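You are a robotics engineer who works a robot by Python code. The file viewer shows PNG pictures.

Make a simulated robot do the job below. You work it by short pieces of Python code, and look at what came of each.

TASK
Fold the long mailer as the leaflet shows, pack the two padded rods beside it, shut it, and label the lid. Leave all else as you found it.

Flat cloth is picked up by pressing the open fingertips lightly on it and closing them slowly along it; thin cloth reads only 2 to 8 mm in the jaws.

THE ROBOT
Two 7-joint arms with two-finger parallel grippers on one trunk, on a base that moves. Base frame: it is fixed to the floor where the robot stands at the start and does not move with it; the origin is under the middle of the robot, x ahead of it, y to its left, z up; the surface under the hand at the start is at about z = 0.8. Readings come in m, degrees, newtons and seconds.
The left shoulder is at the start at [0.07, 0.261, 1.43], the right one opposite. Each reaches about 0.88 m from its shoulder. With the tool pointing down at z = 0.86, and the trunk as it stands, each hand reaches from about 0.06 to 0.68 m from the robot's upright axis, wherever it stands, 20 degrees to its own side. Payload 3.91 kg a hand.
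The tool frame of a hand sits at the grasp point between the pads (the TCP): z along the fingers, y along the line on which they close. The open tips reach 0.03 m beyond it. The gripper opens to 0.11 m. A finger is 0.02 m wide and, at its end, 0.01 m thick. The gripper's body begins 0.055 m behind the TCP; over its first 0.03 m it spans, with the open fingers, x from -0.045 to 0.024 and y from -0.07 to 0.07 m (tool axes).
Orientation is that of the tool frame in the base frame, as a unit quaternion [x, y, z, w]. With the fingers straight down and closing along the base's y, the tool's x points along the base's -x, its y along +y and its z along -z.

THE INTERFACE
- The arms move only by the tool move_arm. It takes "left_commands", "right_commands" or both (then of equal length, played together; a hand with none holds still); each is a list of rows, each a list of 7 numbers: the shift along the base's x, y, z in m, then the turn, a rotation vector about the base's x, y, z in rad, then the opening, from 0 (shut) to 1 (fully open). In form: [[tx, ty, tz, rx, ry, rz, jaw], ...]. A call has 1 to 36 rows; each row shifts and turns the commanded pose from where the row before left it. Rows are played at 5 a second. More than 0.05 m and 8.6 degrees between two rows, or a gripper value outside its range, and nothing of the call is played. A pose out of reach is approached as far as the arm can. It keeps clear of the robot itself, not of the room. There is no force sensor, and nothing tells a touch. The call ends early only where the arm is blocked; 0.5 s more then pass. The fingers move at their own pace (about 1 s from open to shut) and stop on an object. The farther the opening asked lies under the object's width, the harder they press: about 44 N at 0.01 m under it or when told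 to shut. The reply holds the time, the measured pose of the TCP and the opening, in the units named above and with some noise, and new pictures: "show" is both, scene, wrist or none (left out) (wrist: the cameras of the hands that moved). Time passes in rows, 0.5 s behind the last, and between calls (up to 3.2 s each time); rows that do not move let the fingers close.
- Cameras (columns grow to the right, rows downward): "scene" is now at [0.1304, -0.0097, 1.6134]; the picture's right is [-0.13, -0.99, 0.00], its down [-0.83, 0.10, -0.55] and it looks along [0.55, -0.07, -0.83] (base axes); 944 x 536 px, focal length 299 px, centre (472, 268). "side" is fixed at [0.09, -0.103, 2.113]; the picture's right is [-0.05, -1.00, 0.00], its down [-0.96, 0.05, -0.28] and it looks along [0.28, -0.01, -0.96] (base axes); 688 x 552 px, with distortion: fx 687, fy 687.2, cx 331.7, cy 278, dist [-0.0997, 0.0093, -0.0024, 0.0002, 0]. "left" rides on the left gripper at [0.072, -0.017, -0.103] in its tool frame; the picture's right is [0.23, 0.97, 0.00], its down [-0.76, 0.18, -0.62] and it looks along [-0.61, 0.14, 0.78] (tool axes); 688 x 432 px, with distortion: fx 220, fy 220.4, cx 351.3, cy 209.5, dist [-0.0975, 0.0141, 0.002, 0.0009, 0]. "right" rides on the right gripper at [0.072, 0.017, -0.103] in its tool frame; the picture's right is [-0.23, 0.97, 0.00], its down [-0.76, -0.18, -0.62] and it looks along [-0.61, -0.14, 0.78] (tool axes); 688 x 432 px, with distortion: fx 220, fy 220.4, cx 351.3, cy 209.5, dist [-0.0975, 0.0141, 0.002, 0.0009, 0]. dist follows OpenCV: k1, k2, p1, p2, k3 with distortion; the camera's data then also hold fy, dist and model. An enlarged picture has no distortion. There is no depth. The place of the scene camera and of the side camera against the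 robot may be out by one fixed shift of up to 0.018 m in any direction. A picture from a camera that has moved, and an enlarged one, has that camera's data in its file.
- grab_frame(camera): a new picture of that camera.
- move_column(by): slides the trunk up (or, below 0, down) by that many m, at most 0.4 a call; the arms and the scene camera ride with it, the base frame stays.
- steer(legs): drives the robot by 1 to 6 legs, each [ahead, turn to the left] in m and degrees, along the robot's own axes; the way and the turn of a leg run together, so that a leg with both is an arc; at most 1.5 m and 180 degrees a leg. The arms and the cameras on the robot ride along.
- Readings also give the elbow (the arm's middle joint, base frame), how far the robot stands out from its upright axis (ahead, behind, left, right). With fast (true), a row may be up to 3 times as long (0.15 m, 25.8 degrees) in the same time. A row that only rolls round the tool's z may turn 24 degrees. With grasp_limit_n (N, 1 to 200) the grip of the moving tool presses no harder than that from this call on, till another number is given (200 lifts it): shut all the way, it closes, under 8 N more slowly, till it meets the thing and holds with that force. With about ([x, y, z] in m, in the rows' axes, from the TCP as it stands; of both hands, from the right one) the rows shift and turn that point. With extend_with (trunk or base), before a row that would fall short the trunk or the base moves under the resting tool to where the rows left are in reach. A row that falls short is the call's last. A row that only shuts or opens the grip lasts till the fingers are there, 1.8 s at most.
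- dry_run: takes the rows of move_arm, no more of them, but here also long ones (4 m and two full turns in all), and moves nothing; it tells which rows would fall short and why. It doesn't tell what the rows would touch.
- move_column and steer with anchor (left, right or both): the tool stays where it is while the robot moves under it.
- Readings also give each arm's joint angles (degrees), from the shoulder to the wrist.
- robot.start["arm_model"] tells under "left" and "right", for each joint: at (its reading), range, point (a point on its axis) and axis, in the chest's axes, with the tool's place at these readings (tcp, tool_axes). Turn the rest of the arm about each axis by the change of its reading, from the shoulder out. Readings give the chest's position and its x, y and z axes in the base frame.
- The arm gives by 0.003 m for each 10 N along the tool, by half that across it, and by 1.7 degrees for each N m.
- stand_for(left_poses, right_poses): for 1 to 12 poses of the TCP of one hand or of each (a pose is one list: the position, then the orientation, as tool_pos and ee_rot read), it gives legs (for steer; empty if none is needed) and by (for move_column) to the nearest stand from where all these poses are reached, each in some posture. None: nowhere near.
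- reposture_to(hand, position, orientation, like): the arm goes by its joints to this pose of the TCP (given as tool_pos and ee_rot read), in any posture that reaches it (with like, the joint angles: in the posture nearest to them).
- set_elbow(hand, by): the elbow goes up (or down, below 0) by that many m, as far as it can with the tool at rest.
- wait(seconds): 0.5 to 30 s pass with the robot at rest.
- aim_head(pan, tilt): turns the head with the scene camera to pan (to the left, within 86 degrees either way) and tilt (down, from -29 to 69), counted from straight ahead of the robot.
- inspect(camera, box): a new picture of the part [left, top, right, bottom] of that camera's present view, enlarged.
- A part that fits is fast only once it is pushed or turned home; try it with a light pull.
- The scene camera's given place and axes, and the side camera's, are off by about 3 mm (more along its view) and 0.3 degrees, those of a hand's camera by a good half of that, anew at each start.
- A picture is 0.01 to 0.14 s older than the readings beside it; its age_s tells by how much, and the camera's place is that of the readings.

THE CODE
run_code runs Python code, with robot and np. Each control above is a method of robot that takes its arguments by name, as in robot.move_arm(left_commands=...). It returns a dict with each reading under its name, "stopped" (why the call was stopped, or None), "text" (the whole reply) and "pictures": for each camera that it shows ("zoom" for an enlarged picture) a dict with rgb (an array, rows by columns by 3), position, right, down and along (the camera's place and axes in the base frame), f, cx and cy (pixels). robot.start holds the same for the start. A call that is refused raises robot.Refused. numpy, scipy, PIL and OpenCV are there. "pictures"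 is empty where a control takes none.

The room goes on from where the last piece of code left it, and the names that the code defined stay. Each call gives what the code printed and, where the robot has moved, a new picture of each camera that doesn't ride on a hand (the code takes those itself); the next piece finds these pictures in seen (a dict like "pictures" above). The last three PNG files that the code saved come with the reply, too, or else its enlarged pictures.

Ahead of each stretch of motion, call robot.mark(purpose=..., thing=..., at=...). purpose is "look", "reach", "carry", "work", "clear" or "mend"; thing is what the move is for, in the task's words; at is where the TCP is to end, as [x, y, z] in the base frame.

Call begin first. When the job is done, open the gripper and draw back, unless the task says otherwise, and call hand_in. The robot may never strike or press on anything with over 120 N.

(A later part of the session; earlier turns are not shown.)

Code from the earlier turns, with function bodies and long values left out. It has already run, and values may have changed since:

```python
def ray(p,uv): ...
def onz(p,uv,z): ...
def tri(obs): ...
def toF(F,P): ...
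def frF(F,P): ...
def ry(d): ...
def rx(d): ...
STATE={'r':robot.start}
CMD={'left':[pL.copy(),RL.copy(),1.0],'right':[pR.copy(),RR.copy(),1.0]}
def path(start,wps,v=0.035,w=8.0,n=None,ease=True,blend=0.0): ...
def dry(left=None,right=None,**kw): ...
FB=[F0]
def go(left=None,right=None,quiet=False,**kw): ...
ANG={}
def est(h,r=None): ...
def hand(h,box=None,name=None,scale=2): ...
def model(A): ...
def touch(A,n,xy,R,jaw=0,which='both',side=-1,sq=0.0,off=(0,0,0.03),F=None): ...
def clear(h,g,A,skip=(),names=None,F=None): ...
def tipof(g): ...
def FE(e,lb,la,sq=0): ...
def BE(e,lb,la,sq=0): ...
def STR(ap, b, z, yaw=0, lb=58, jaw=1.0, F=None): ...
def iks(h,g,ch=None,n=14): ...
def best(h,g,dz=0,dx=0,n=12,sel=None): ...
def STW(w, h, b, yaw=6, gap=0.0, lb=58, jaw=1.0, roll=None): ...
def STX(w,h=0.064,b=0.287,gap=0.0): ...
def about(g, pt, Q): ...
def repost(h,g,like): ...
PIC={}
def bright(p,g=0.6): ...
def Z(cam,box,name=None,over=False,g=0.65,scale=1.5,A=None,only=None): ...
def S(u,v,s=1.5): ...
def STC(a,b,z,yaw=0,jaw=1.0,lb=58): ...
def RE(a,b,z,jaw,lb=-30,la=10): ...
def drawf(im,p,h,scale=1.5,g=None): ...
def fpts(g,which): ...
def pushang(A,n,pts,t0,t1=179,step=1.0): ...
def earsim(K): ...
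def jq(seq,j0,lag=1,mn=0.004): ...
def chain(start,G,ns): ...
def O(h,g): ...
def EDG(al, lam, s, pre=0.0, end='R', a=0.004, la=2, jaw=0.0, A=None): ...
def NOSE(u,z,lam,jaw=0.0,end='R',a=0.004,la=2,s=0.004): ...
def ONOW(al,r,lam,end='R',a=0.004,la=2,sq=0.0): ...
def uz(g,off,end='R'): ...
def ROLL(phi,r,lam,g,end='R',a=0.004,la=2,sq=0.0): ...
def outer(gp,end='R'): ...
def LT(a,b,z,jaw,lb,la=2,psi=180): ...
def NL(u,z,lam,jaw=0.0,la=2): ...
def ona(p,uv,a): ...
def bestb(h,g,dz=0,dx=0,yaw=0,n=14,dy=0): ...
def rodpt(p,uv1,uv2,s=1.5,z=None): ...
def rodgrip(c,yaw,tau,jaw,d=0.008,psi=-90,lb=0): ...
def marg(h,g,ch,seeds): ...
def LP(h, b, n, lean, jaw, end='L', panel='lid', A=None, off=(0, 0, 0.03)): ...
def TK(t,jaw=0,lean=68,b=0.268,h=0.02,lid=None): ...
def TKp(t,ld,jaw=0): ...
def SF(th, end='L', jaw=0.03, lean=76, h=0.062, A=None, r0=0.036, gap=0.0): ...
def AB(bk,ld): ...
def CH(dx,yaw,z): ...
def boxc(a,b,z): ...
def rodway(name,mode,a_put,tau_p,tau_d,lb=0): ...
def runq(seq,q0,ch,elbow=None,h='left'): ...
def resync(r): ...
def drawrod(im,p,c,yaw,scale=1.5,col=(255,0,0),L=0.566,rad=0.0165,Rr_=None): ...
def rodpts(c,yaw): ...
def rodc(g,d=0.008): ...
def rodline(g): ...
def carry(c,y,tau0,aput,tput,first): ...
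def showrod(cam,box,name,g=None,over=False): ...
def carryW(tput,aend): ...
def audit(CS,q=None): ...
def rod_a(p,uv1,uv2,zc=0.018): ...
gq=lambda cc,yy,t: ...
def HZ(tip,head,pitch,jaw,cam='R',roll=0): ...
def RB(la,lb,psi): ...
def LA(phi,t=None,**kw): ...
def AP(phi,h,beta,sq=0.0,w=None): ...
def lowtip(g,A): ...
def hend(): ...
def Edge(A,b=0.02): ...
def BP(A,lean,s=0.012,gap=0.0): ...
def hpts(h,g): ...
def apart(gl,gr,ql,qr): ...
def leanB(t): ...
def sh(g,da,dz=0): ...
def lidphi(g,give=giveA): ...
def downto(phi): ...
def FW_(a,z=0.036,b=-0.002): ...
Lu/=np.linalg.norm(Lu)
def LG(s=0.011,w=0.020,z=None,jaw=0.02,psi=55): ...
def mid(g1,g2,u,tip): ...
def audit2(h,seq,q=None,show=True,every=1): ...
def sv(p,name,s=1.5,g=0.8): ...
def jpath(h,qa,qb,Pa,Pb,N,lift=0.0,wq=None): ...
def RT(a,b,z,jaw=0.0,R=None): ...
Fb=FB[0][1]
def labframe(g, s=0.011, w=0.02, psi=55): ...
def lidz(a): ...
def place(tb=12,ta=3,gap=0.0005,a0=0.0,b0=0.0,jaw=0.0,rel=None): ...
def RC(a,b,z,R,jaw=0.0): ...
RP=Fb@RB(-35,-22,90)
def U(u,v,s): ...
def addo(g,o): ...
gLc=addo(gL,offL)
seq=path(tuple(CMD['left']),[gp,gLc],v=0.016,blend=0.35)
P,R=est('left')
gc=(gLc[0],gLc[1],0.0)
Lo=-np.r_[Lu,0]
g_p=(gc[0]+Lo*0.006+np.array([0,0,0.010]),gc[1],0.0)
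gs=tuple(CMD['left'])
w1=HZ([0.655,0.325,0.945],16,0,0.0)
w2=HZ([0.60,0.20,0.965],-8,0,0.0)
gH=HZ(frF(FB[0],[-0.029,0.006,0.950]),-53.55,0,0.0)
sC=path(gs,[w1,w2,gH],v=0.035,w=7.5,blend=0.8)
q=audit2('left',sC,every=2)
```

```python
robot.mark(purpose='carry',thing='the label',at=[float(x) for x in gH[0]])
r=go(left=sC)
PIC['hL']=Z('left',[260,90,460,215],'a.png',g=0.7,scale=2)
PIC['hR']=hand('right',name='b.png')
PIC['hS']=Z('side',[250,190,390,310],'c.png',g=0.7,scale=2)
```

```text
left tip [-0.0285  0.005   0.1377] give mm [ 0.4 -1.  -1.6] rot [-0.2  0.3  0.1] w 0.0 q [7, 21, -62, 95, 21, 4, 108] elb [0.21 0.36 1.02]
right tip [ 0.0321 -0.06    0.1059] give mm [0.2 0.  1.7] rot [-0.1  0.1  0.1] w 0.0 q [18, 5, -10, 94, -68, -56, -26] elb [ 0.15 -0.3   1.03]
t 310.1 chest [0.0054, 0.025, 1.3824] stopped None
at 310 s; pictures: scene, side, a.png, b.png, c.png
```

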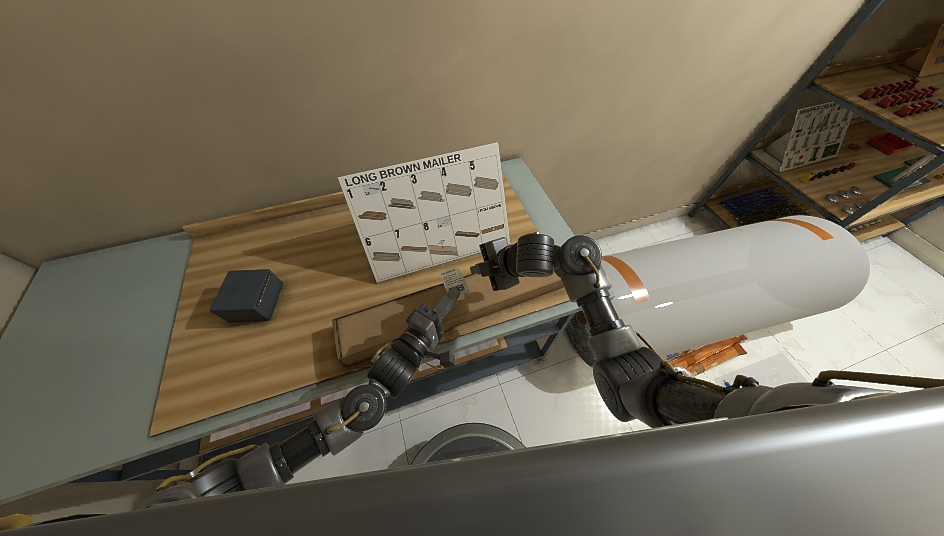

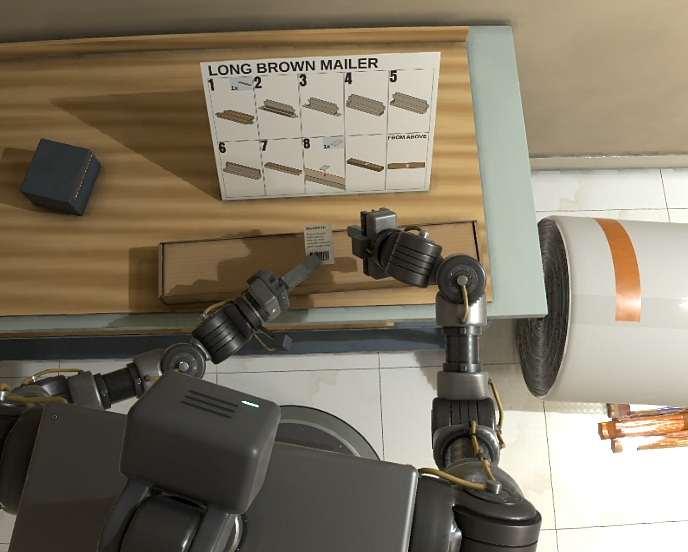

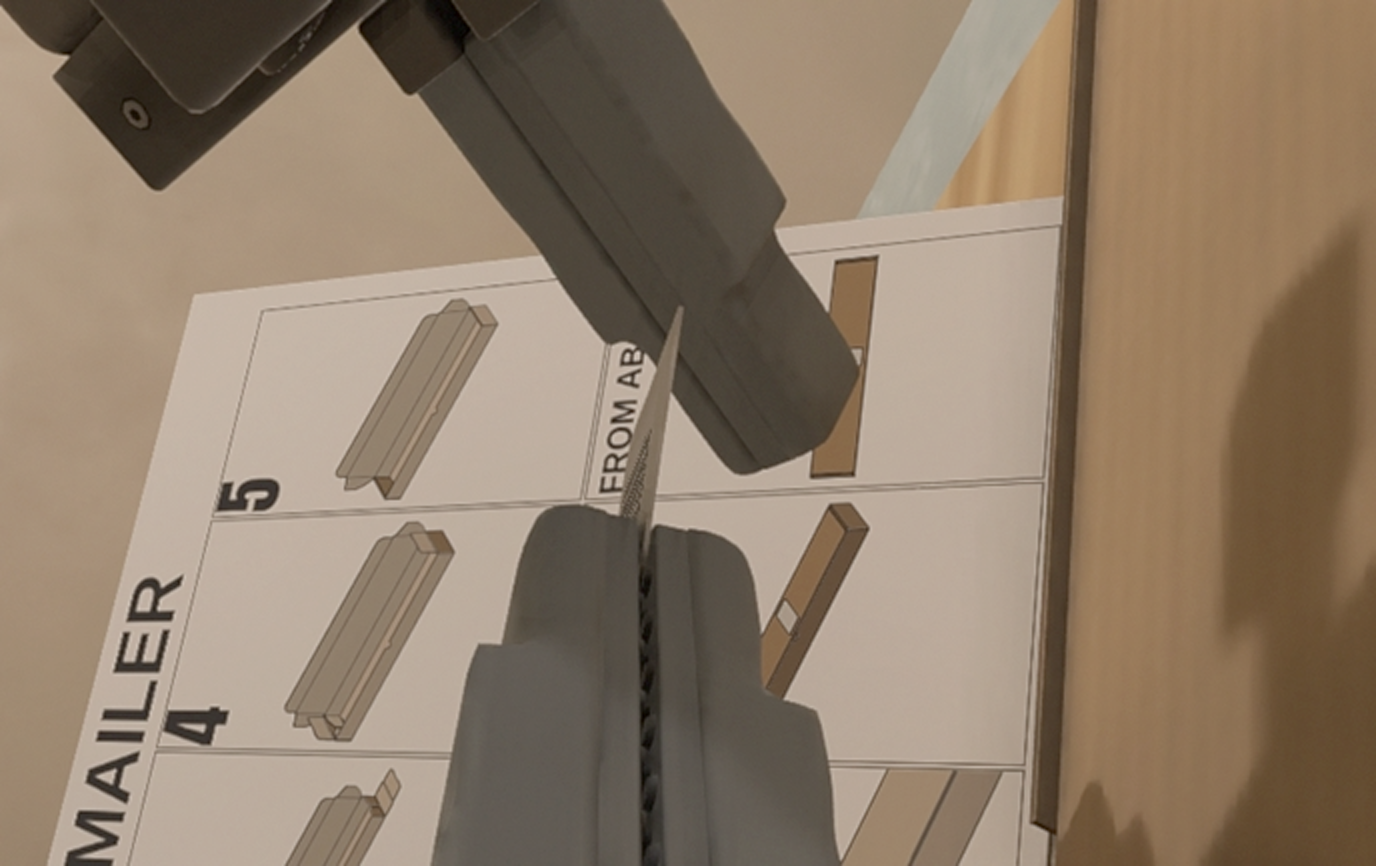

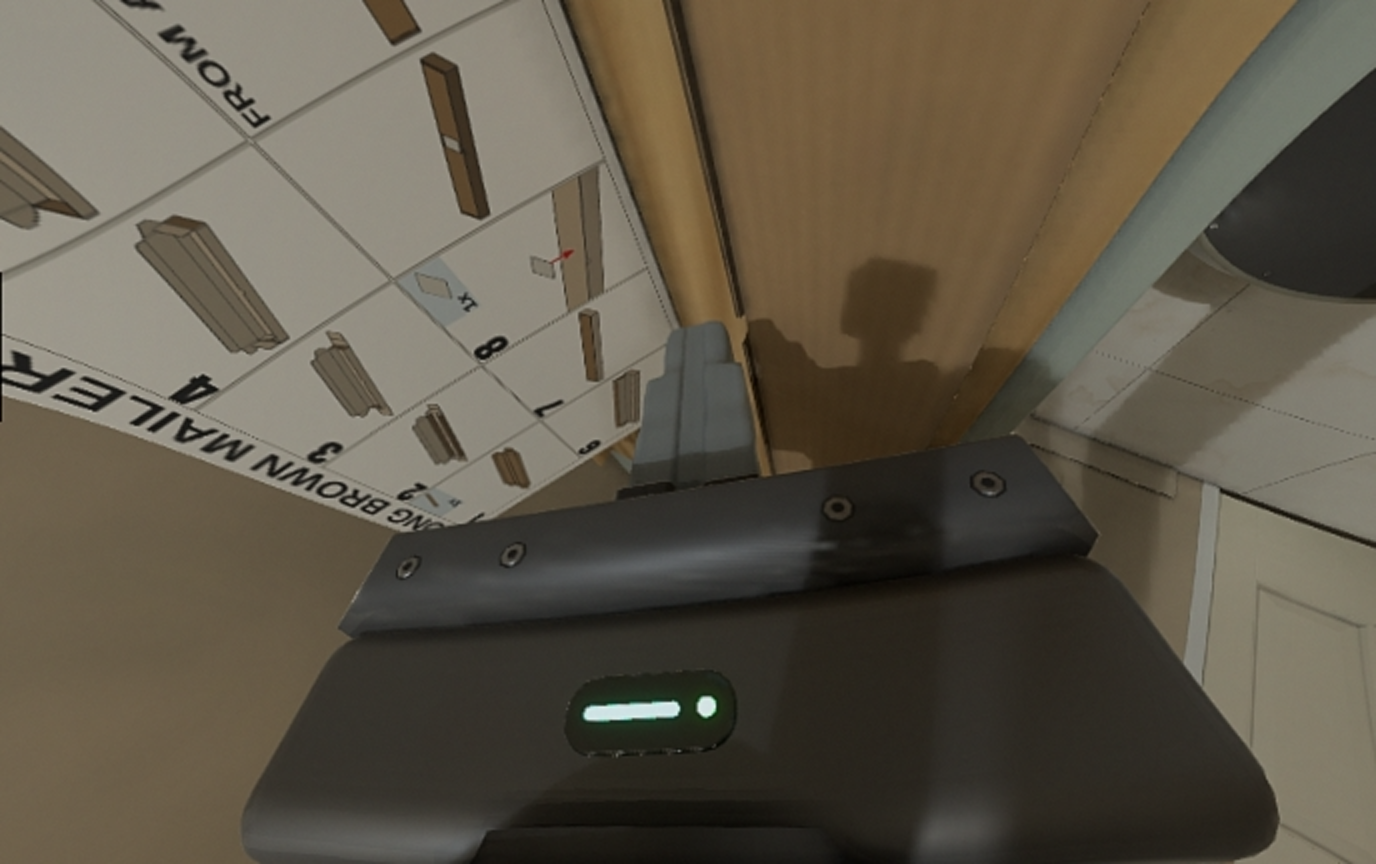

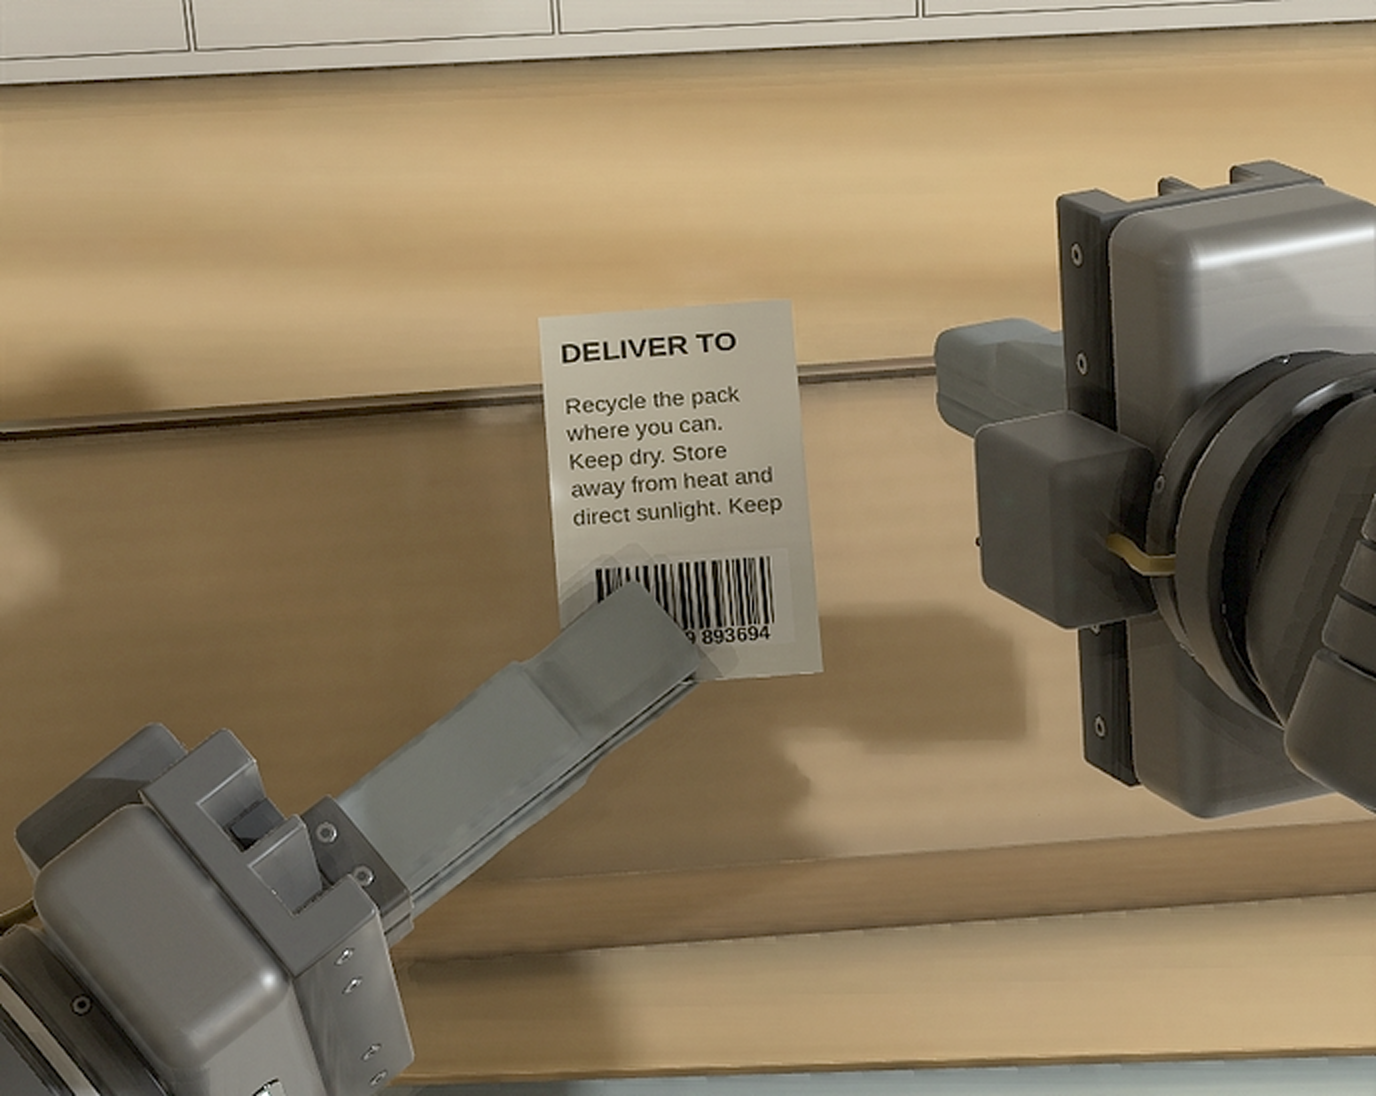

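```python
PIC['hC']=Z('scene',[410,250,510,310],'a.png',g=0.6,scale=1.5)
PIC['hL2']=Z('left',[320,150,400,200],'b.png',g=0.6,scale=1.5)
PIC['hL3']=Z('left',[330,130,530,300],'c.png',g=0.6,scale=1.5)
ps=PIC['hS']
for nm,uv in (('FL',(538,317)),('FR',(791,300)),('NR',(823,671))):
    print(nm,[ (toF(FB[0],onz(ps,U(*uv,2),z))).round(4).tolist() for z in (0.9485,0.94,0.93,0.92)])
```

```text
FL [[0.0374, 0.0258, 0.9485], [0.0406, 0.026, 0.94], [0.0444, 0.0262, 0.93], [0.0482, 0.0263, 0.92]]
FR [[0.0372, -0.024, 0.9485], [0.0404, -0.0242, 0.94], [0.0442, -0.0244, 0.93], [0.048, -0.0247, 0.92]]
NR [[-0.0395, -0.0245, 0.9485], [-0.0368, -0.0247, 0.94], [-0.0337, -0.0249, 0.93], [-0.0306, -0.0252, 0.92]]
at 310 s; pictures: a.png, b.png, c.png
```

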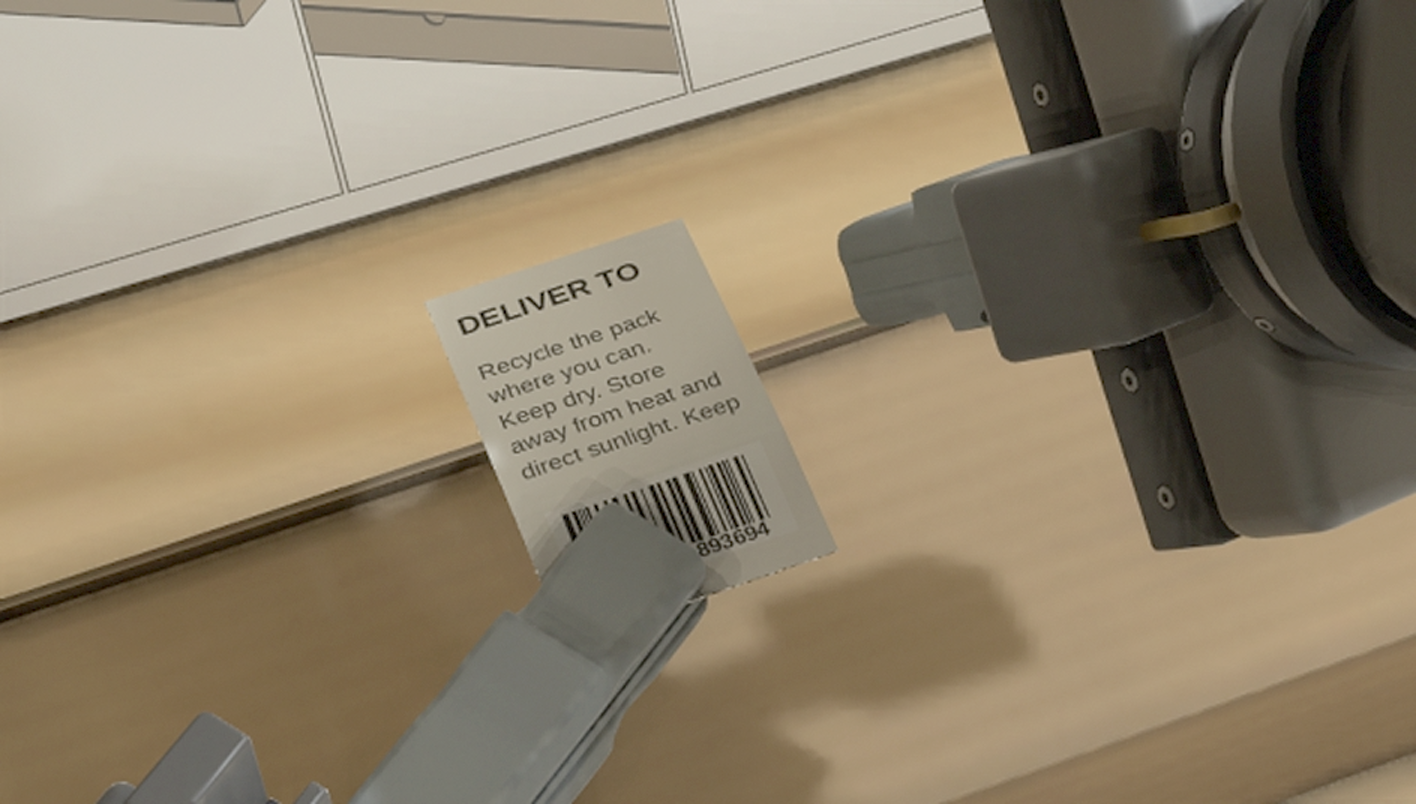

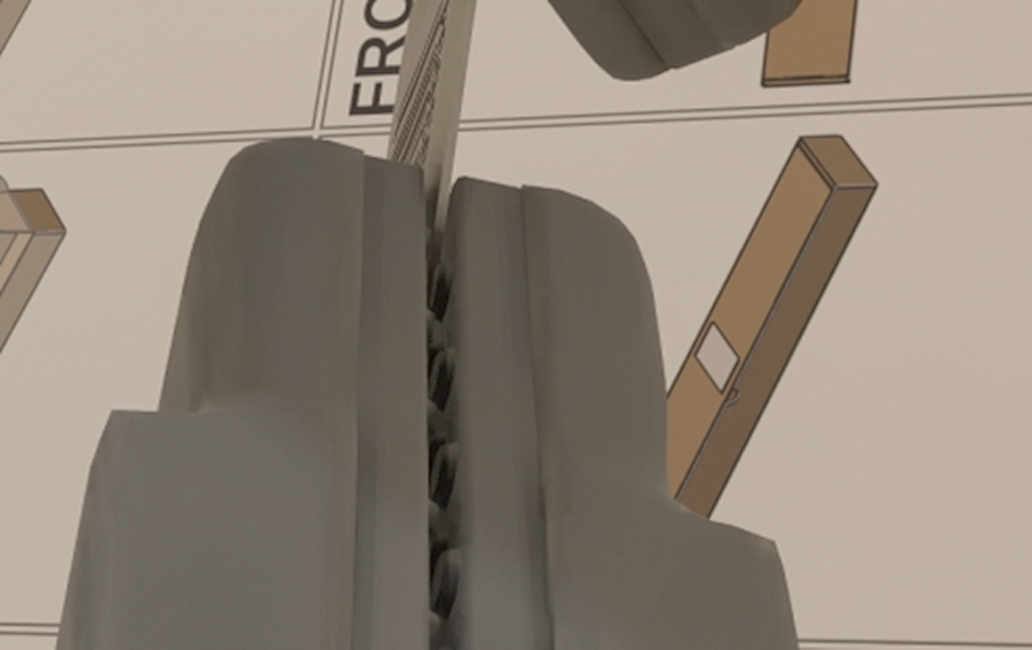

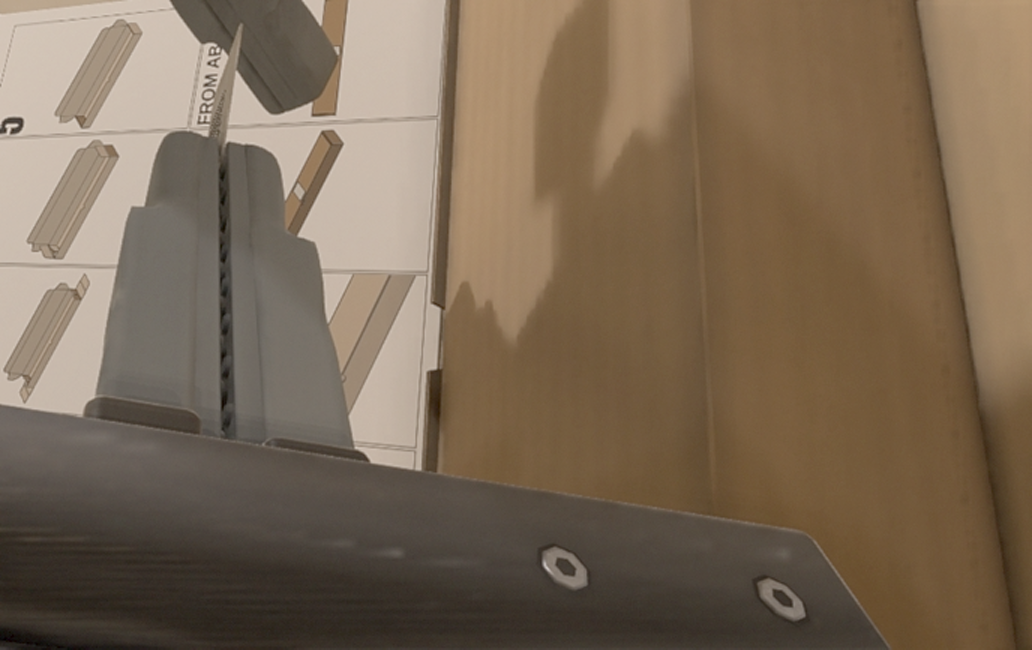

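```python
pc=PIC['hC']
for nm,a,b in (('FL',(538,317),(426,300)),('FR',(791,300),(680,219)),('NR',(823,671),(835,550))):
    X,e=tri([(ps,U(*a,2)),(pc,U(*b,1.5))]); print(nm,toF(FB[0],X),e)
pl=PIC['hL3']
def lineaz(obs):
    # line along b seen in several pictures: solve a,z
    A=[];bb=[]
    for p,uv in obs:
        o,v=ray(p,uv); o=toF(FB[0],o); v=v@Fb; n=np.array([-v[2],v[0]]); n/=np.linalg.norm(n); A.append(n); bb.append(n@[o[0],o[2]])
    A=np.array(A);bb=np.array(bb); x=np.linalg.lstsq(A,bb,rcond=None)[0]; return x.round(4),(A@x-bb).round(4)
print('back fold',lineaz([(pl,U(697,150,1.5)),(pl,U(712,490,1.5)),(ps,U(700,866,2)),(ps,U(1000,845,2))]))
print('lid front',lineaz([(pl,U(452,150,1.5)),(pl,U(441,400,1.5)),(ps,U(450,408,2)),(ps,U(870,379,2))]))
print('front top',lineaz([(pl,U(440,150,1.5)),(pl,U(427,400,1.5)),(ps,U(450,393,2)),(ps,U(870,363,2))]))
print('back bottom',lineaz([(pl,U(918,0,1.5)),(pl,U(1002,640,1.5)),(ps,U(700,941,2)),(ps,U(1000,920,2))]))
for uv in((445,308),(441,370)): 
    o,v=ray(pl,U(*uv,1.5)); o=toF(FB[0],o); v=v@Fb; t=(0.052-o[0])/v[0]; print('notch',o+t*v)
```

```text
FL [0.0389 0.0256 0.944 ] [0.0004, 0.0004]
FR [ 0.0394 -0.0241  0.9428] [0.0, 0.0]
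NR [-0.0397 -0.0244  0.9494] [0.0, 0.0]
back fold (array([-0.0523,  0.861 ]), array([ 0.0003, -0.0003, -0.0001,  0.0001]))
lid front (array([0.0526, 0.8579]), array([-0.0001,  0.0001, -0.0001,  0.0001]))
front top (array([0.0548, 0.8613]), array([-0.,  0.,  0., -0.]))
back bottom (array([-0.0539,  0.8075]), array([ 0.0011, -0.0011, -0.0001,  0.0001]))
notch [ 0.052  -0.0079  0.8582]
notch [0.052  0.0122 0.8585]
at 310 s; pictures: none, as the robot has not moved
```

```python
P,R=est('left')
# label frame in the tool (near-end centre), from the measurement
NE=frF(FB[0],[-0.0396,0.0006,P[2]]); relP=R.T@(NE-P); relR=R.T@Fb
def lidz(a): return 0.8603-0.03*a
def place2(tb,ta,aN,bN,zN,jaw=0.0):
    Rw=Fb@ry(tb)@rx(ta); Rt=Rw@relR.T; return (frF(FB[0],[aN,bN,zN])-Rt@relP,Rt,jaw)
for tb in (8,10,12):
  for zN in (0.877,0.878,0.880):
    g=place2(tb,2,-0.0385,0.001,zN); pts=np.array([[x,0.0105,z] for x in(-0.01,0.01) for z in (0.03,0.01)]+[[x,0.0145,z] for x in(-0.01,0.01) for z in (0.01,-0.01,-0.03)])@g[1].T+g[0]
    pb=np.array([toF(FB[0],p) for p in pts]); gap=(pb[:,2]-lidz(pb[:,0]))[pb[:,0]>-0.056].min()
    print(tb,zN,'finger gap',round(gap,4),'straight far end over lid',round(zN-0.08*np.sin(np.radians(tb))-lidz(0.04),4),clear('left',g,ANG))
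```

```text
8 0.877 finger gap 0.0012 straight far end over lid 0.0068 body/lid -1 f+/lid -0 body/back 0 f+/back 1
8 0.878 finger gap 0.0022 straight far end over lid 0.0078 body/lid 0 f+/lid 1 body/back 1 f+/back 2
8 0.88 finger gap 0.0042 straight far end over lid 0.0098 body/lid 2 f+/lid 3 body/back 3 f+/back 4
10 0.877 finger gap 0.001 straight far end over lid 0.004 body/lid -1 f+/lid -0 body/back 0 f+/back 1
10 0.878 finger gap 0.002 straight far end over lid 0.005 body/lid 0 f+/lid 1 body/back 1 f+/back 2
10 0.88 finger gap 0.004 straight far end over lid 0.007 body/lid 2 f+/lid 3 body/back 3 f+/back 4
12 0.877 finger gap 0.0008 straight far end over lid 0.0013 body/lid -1 f+/lid -0 body/back 1 f+/back 2
12 0.878 finger gap 0.0018 straight far end over lid 0.0023 body/lid 0 f+/lid 1 body/back 2 f+/back 3
12 0.88 finger gap 0.0038 straight far end over lid 0.0043 body/lid 2 f+/lid 3 body/back 4 f+/back 5
at 310 s; pictures: none, as the robot has not moved
```

```python
offL=Fb@np.array([-0.0003,0.0005,0.0013])
gPl=addo(place2(13,2.5,-0.0385,0.001,0.880),offL)
gPu=addo(place2(13,2.5,-0.0385,0.001,0.897),offL)
sL=path(tuple(CMD['left']),[gPu],v=0.02,w=5,n=4,ease=False)+path(gPu,[gPl],n=4)
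offR=np.array([0,0,-0.0016])
rPin=addo(RC(0.026,-0.007,lidz(0.026),RP),offR)
rUp=sh(rPin,0,0.018)
rc=tuple(CMD['right'])
sR=[rc]*2+path(rc,[rUp],n=6)
a,b=np.array(STATE['r']['left_joint angles']),np.array(STATE['r']['right_joint angles'])
for i in range(8):
    d,a,b=apart(sL[i],sR[i],a,b); print(d,tipof(sL[i]),tipof(sR[i]),clear('left',sL[i],ANG))
print(apart(gPl,rPin,a,b))
dry(left=sL+[gPl],right=sR+[sh(rPin,0,-0.003)])
```

```text
0.062 [-0.029  0.006  0.126] [ 0.032 -0.06   0.104] body/back 17 body/lid 17 f+/lid 59 f+/back 59
0.07 [-0.028  0.006  0.112] [ 0.032 -0.06   0.104] body/back 12 body/lid 12 f+/lid 46 f+/back 47
0.067 [-0.028  0.006  0.099] [ 0.032 -0.054  0.102] body/lid 12 body/back 12 f+/lid 34 f+/back 35
0.059 [-0.028  0.006  0.085] [ 0.032 -0.043  0.096] body/lid 12 body/back 12 f+/lid 21 f+/back 23
0.048 [-0.028  0.006  0.083] [ 0.032 -0.029  0.089] body/back 11 body/lid 11 f+/lid 19 f+/back 20
0.037 [-0.028  0.006  0.077] [ 0.032 -0.015  0.082] body/back 10 body/lid 10 f+/lid 13 f+/back 15
0.029 [-0.028  0.006  0.071] [ 0.032 -0.003  0.077] f+/lid 7 body/lid 7 body/back 9 f+/back 9
0.027 [-0.028  0.006  0.068] [0.032 0.002 0.074] f+/lid 4 body/lid 5 body/back 6 f+/back 6
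(np.float64(0.021), array([  6.8265,  19.0065, -60.4007,  87.2561,  15.566 ,   1.3899, 118.9137]), array([ 13.6736,   2.7329, -22.3815,  88.2334, -42.2609, -53.2116, -42.6925]))
left n 9 max step 0.0123 3.4
right n 9 max step 0.021 0.0
every row is in reach
at 310 s; pictures: scene, side
```

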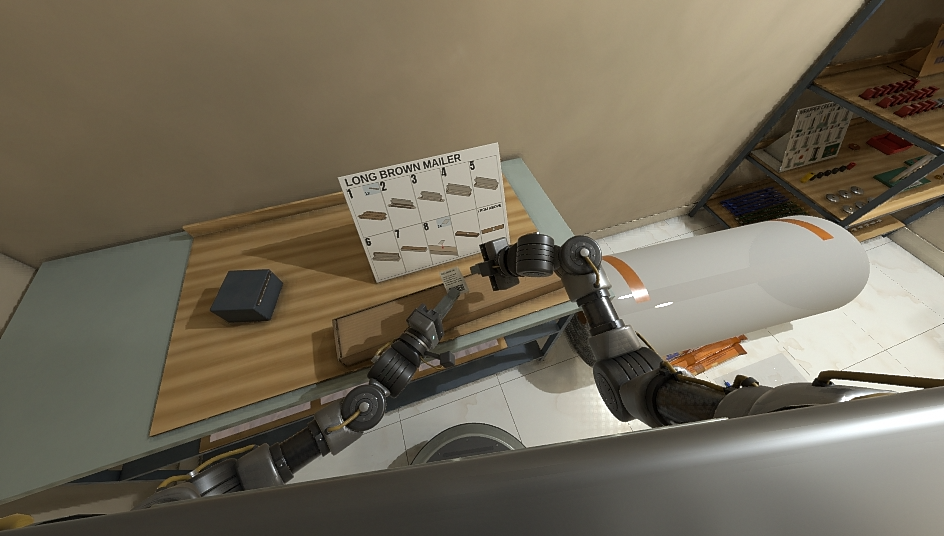

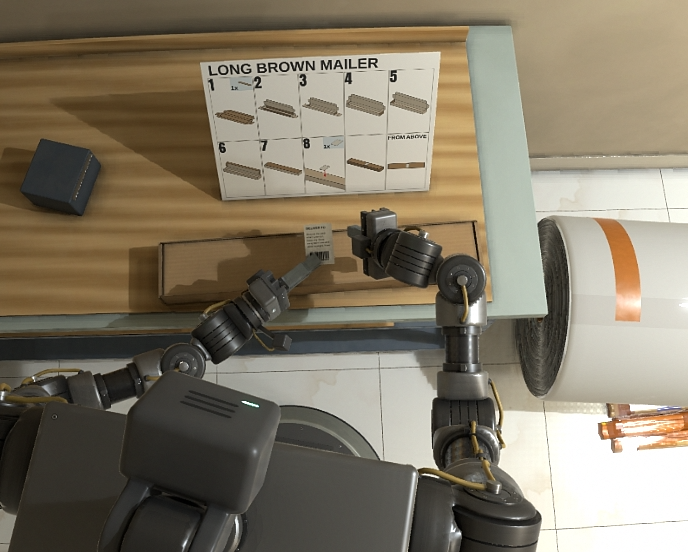

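```python
robot.mark(purpose='carry',thing='the label',at=[float(x) for x in gPl[0]])
r=go(left=sL,right=sR)
PIC['pL']=Z('left',[290,130,450,230],'a.png',g=0.6,scale=2)
PIC['pR']=Z('right',[290,120,450,220],'b.png',g=0.6,scale=2)
PIC['pS']=Z('side',[270,210,370,300],'c.png',g=0.6,scale=2)
```

```text
left tip [-0.0275  0.0075  0.0663] give mm [ 0.4  1.5 -1.9] rot [-0.1  0.4  0.3] w 0.0 q [6, 19, -59, 87, 15, 2, 119] elb [0.2  0.34 1.02]
right tip [0.0328 0.0031 0.0732] give mm [ 0.8  0.9 -0.7] rot [-0.   0.2  0.1] w 0.0 q [14, 1, -20, 90, -47, -56, -40] elb [ 0.14 -0.27  1.02]
t 312.1 chest [0.0055, 0.0253, 1.3826] stopped None
at 312 s; pictures: scene, side, a.png, b.png, c.png
```

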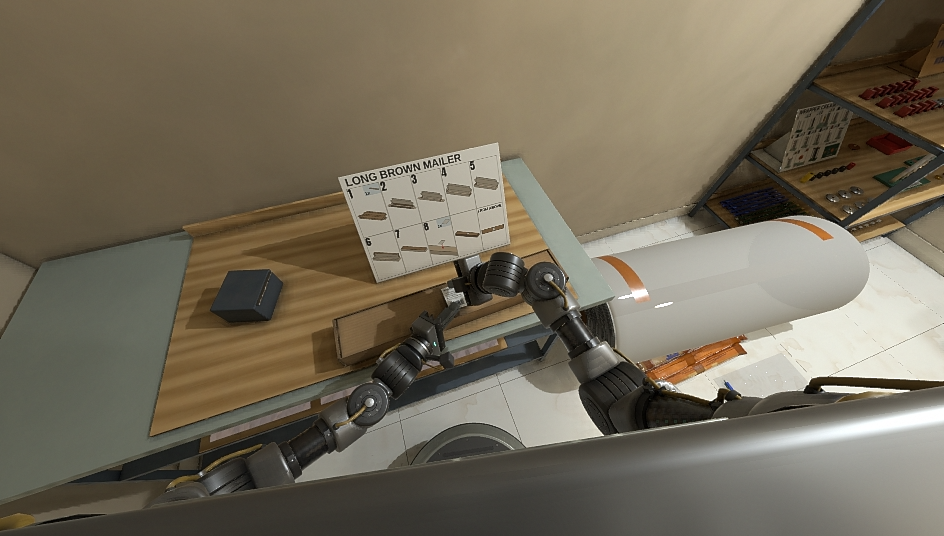

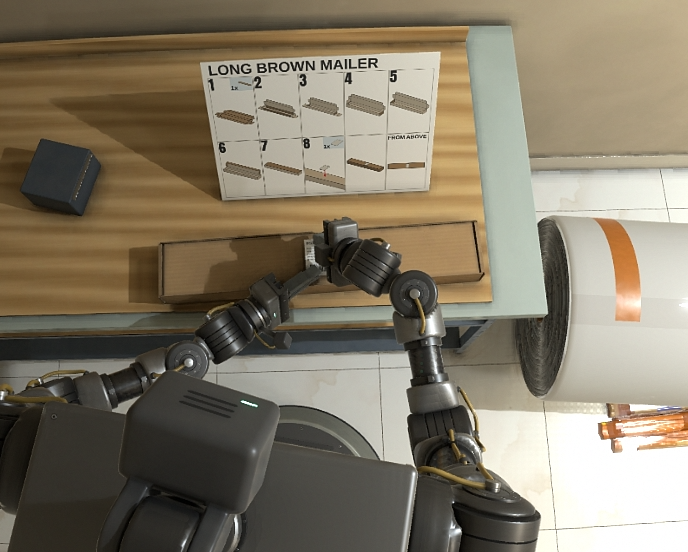

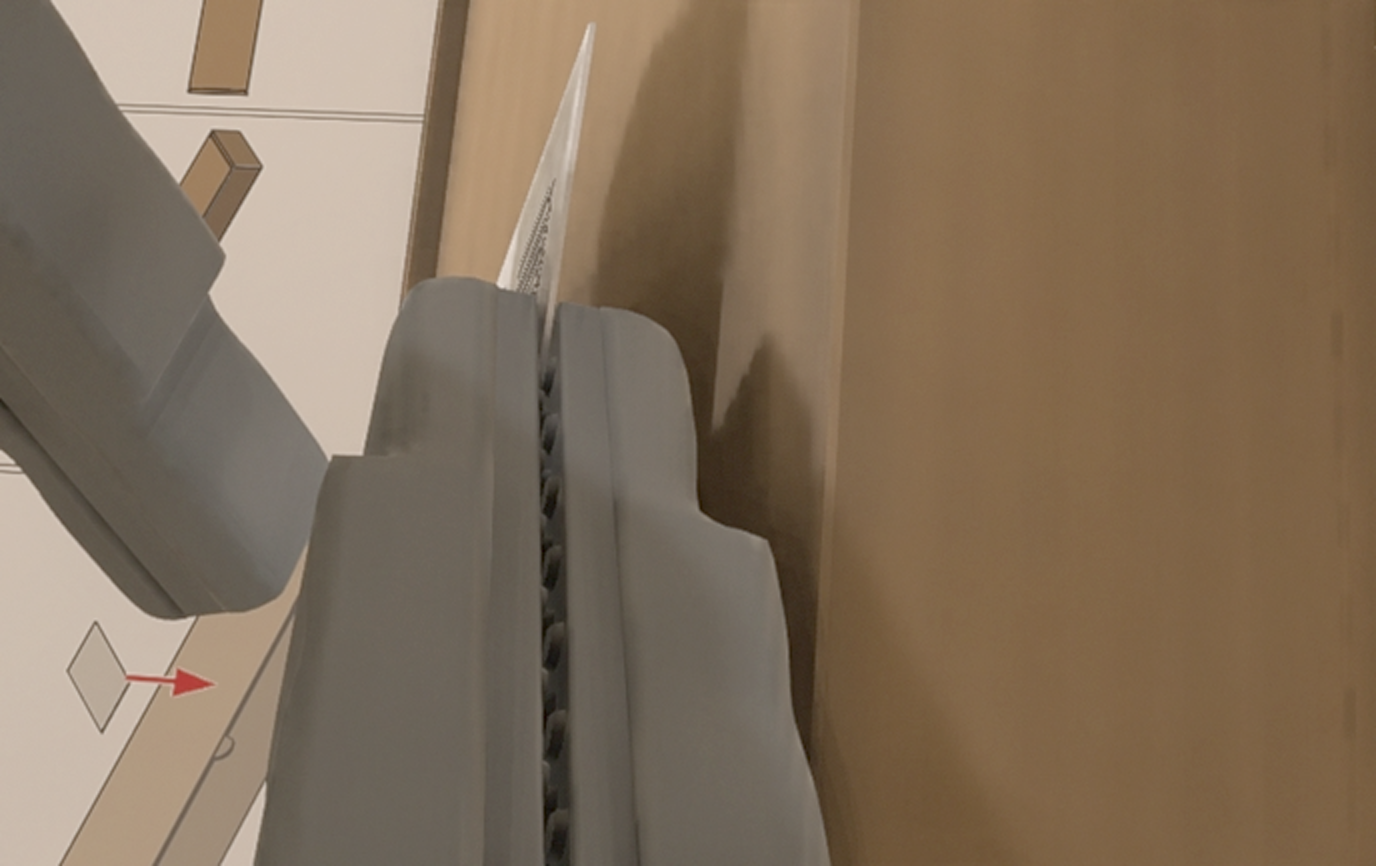

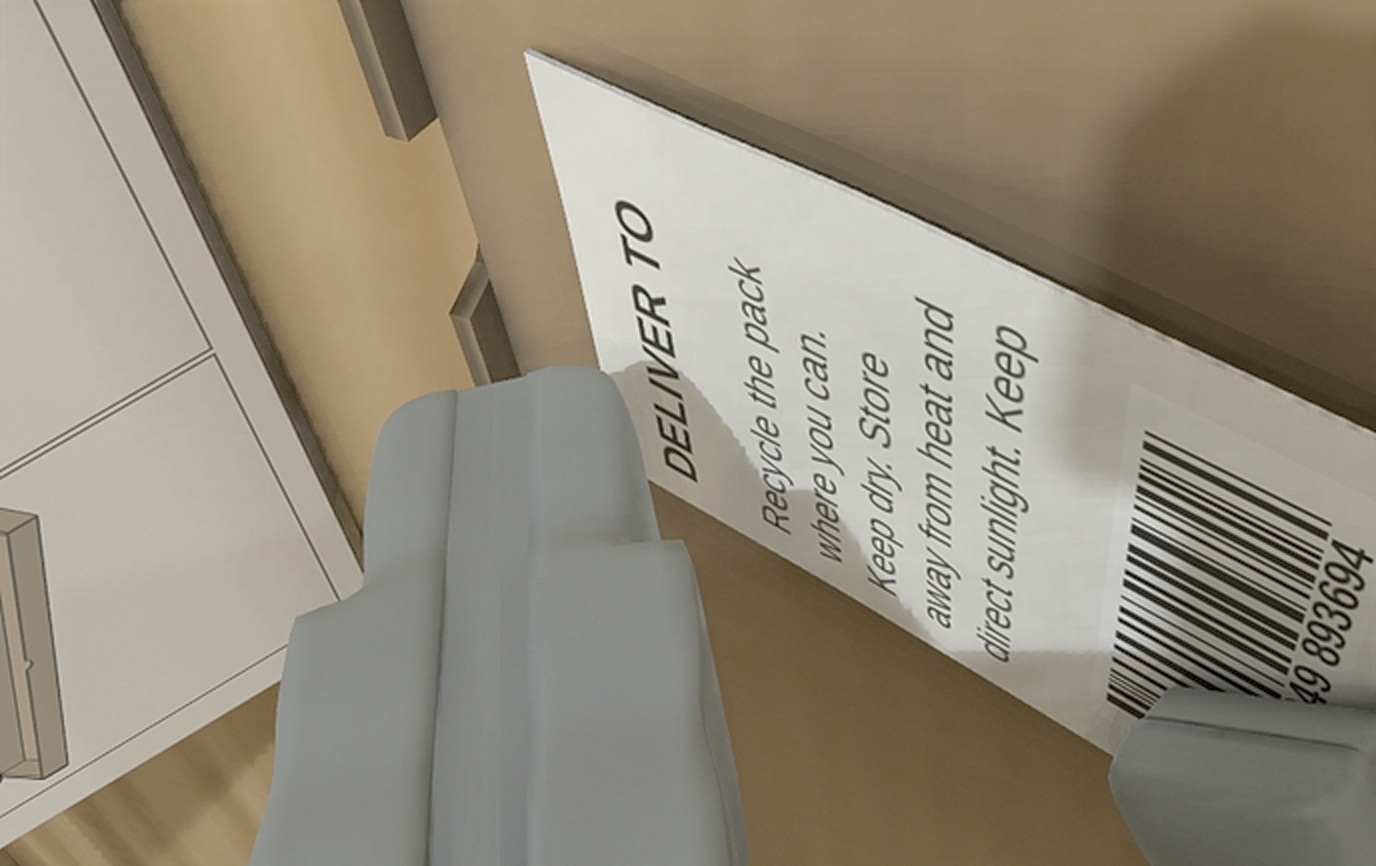

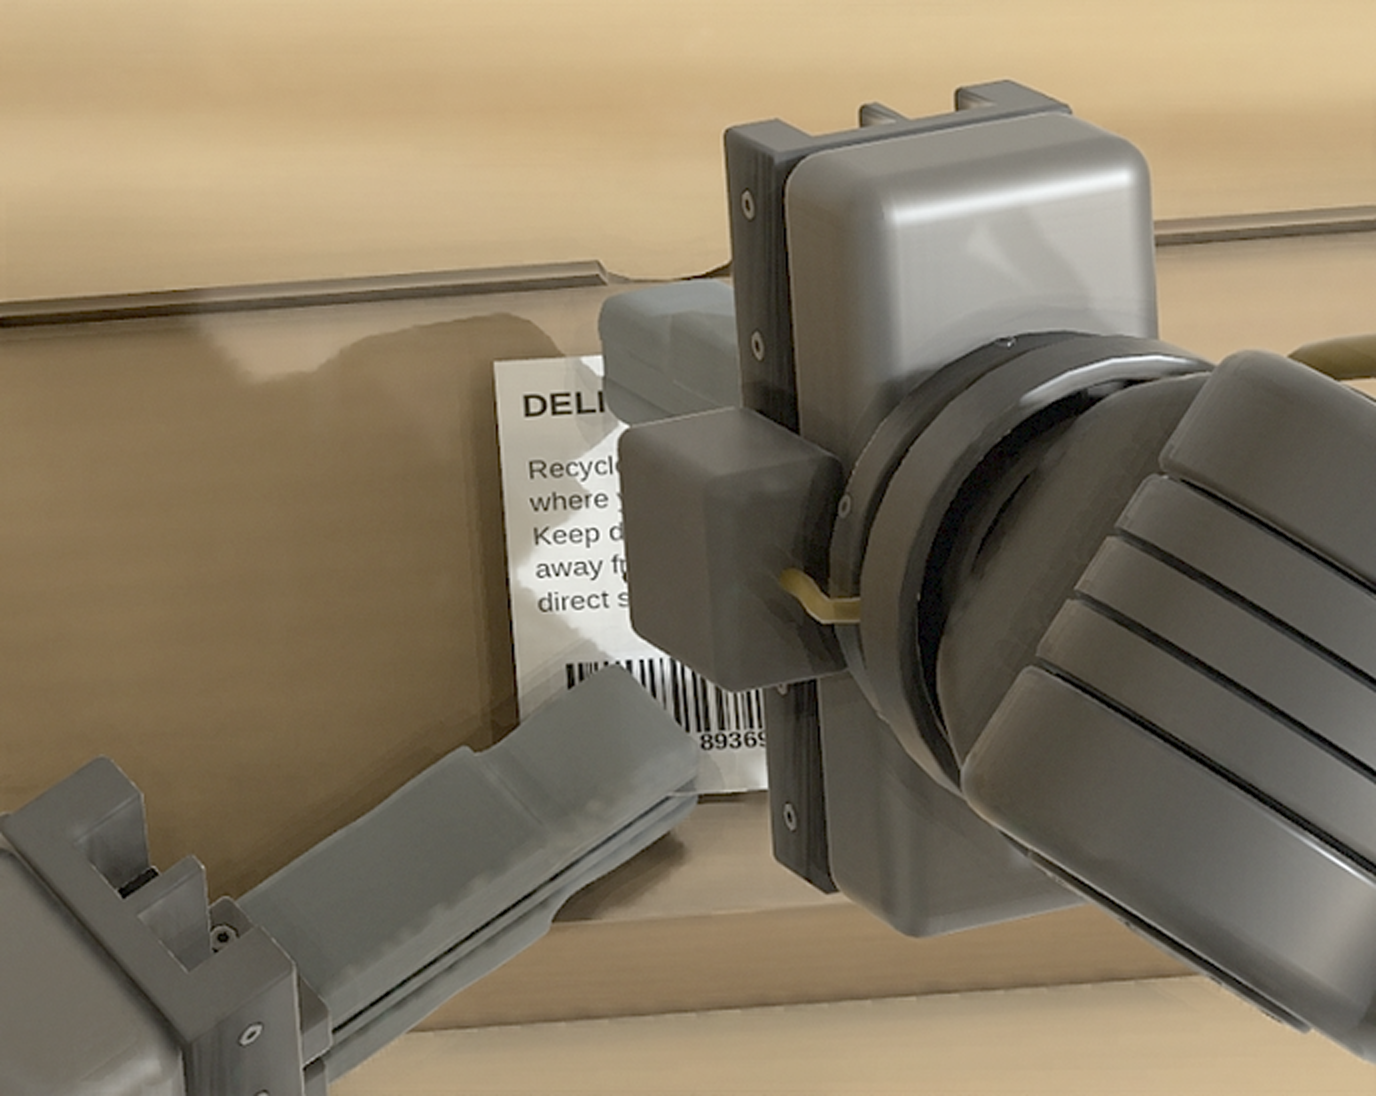

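```python
print(toF(FB[0],onz(PIC['pS'],U(494,362,2),0.860)))
rP1=sh(rPin,0,-0.002)
robot.mark(purpose='work',thing='the label',at=[float(x) for x in rP1[0]])
r=go(right=path(tuple(CMD['right']),[rP1],n=4))
PIC['qL']=Z('left',[290,130,450,230],'a.png',g=0.6,scale=2)
PIC['qR']=Z('right',[280,110,480,235],'b.png',g=0.6,scale=2)
PIC['qS']=Z('side',[270,210,370,300],'c.png',g=0.6,scale=2)
```

```text
[0.0401 0.0283 0.86  ]
left tip [-0.027   0.0066  0.0667] give mm [ 0.9  0.6 -1.5] rot [-0.1  0.3  0.3] w 0.0 q [6, 19, -59, 87, 15, 2, 119] elb [0.2  0.34 1.02]
right tip [0.0323 0.0024 0.0583] give mm [0.2 0.1 4.3] rot [ 0.2 -0.  -0.1] w 0.0 q [14, 2, -22, 88, -43, -54, -43] elb [ 0.13 -0.27  1.02]
t 313.0 chest [0.0055, 0.0245, 1.3827] stopped None
at 313 s; pictures: scene, side, a.png, b.png, c.png
```

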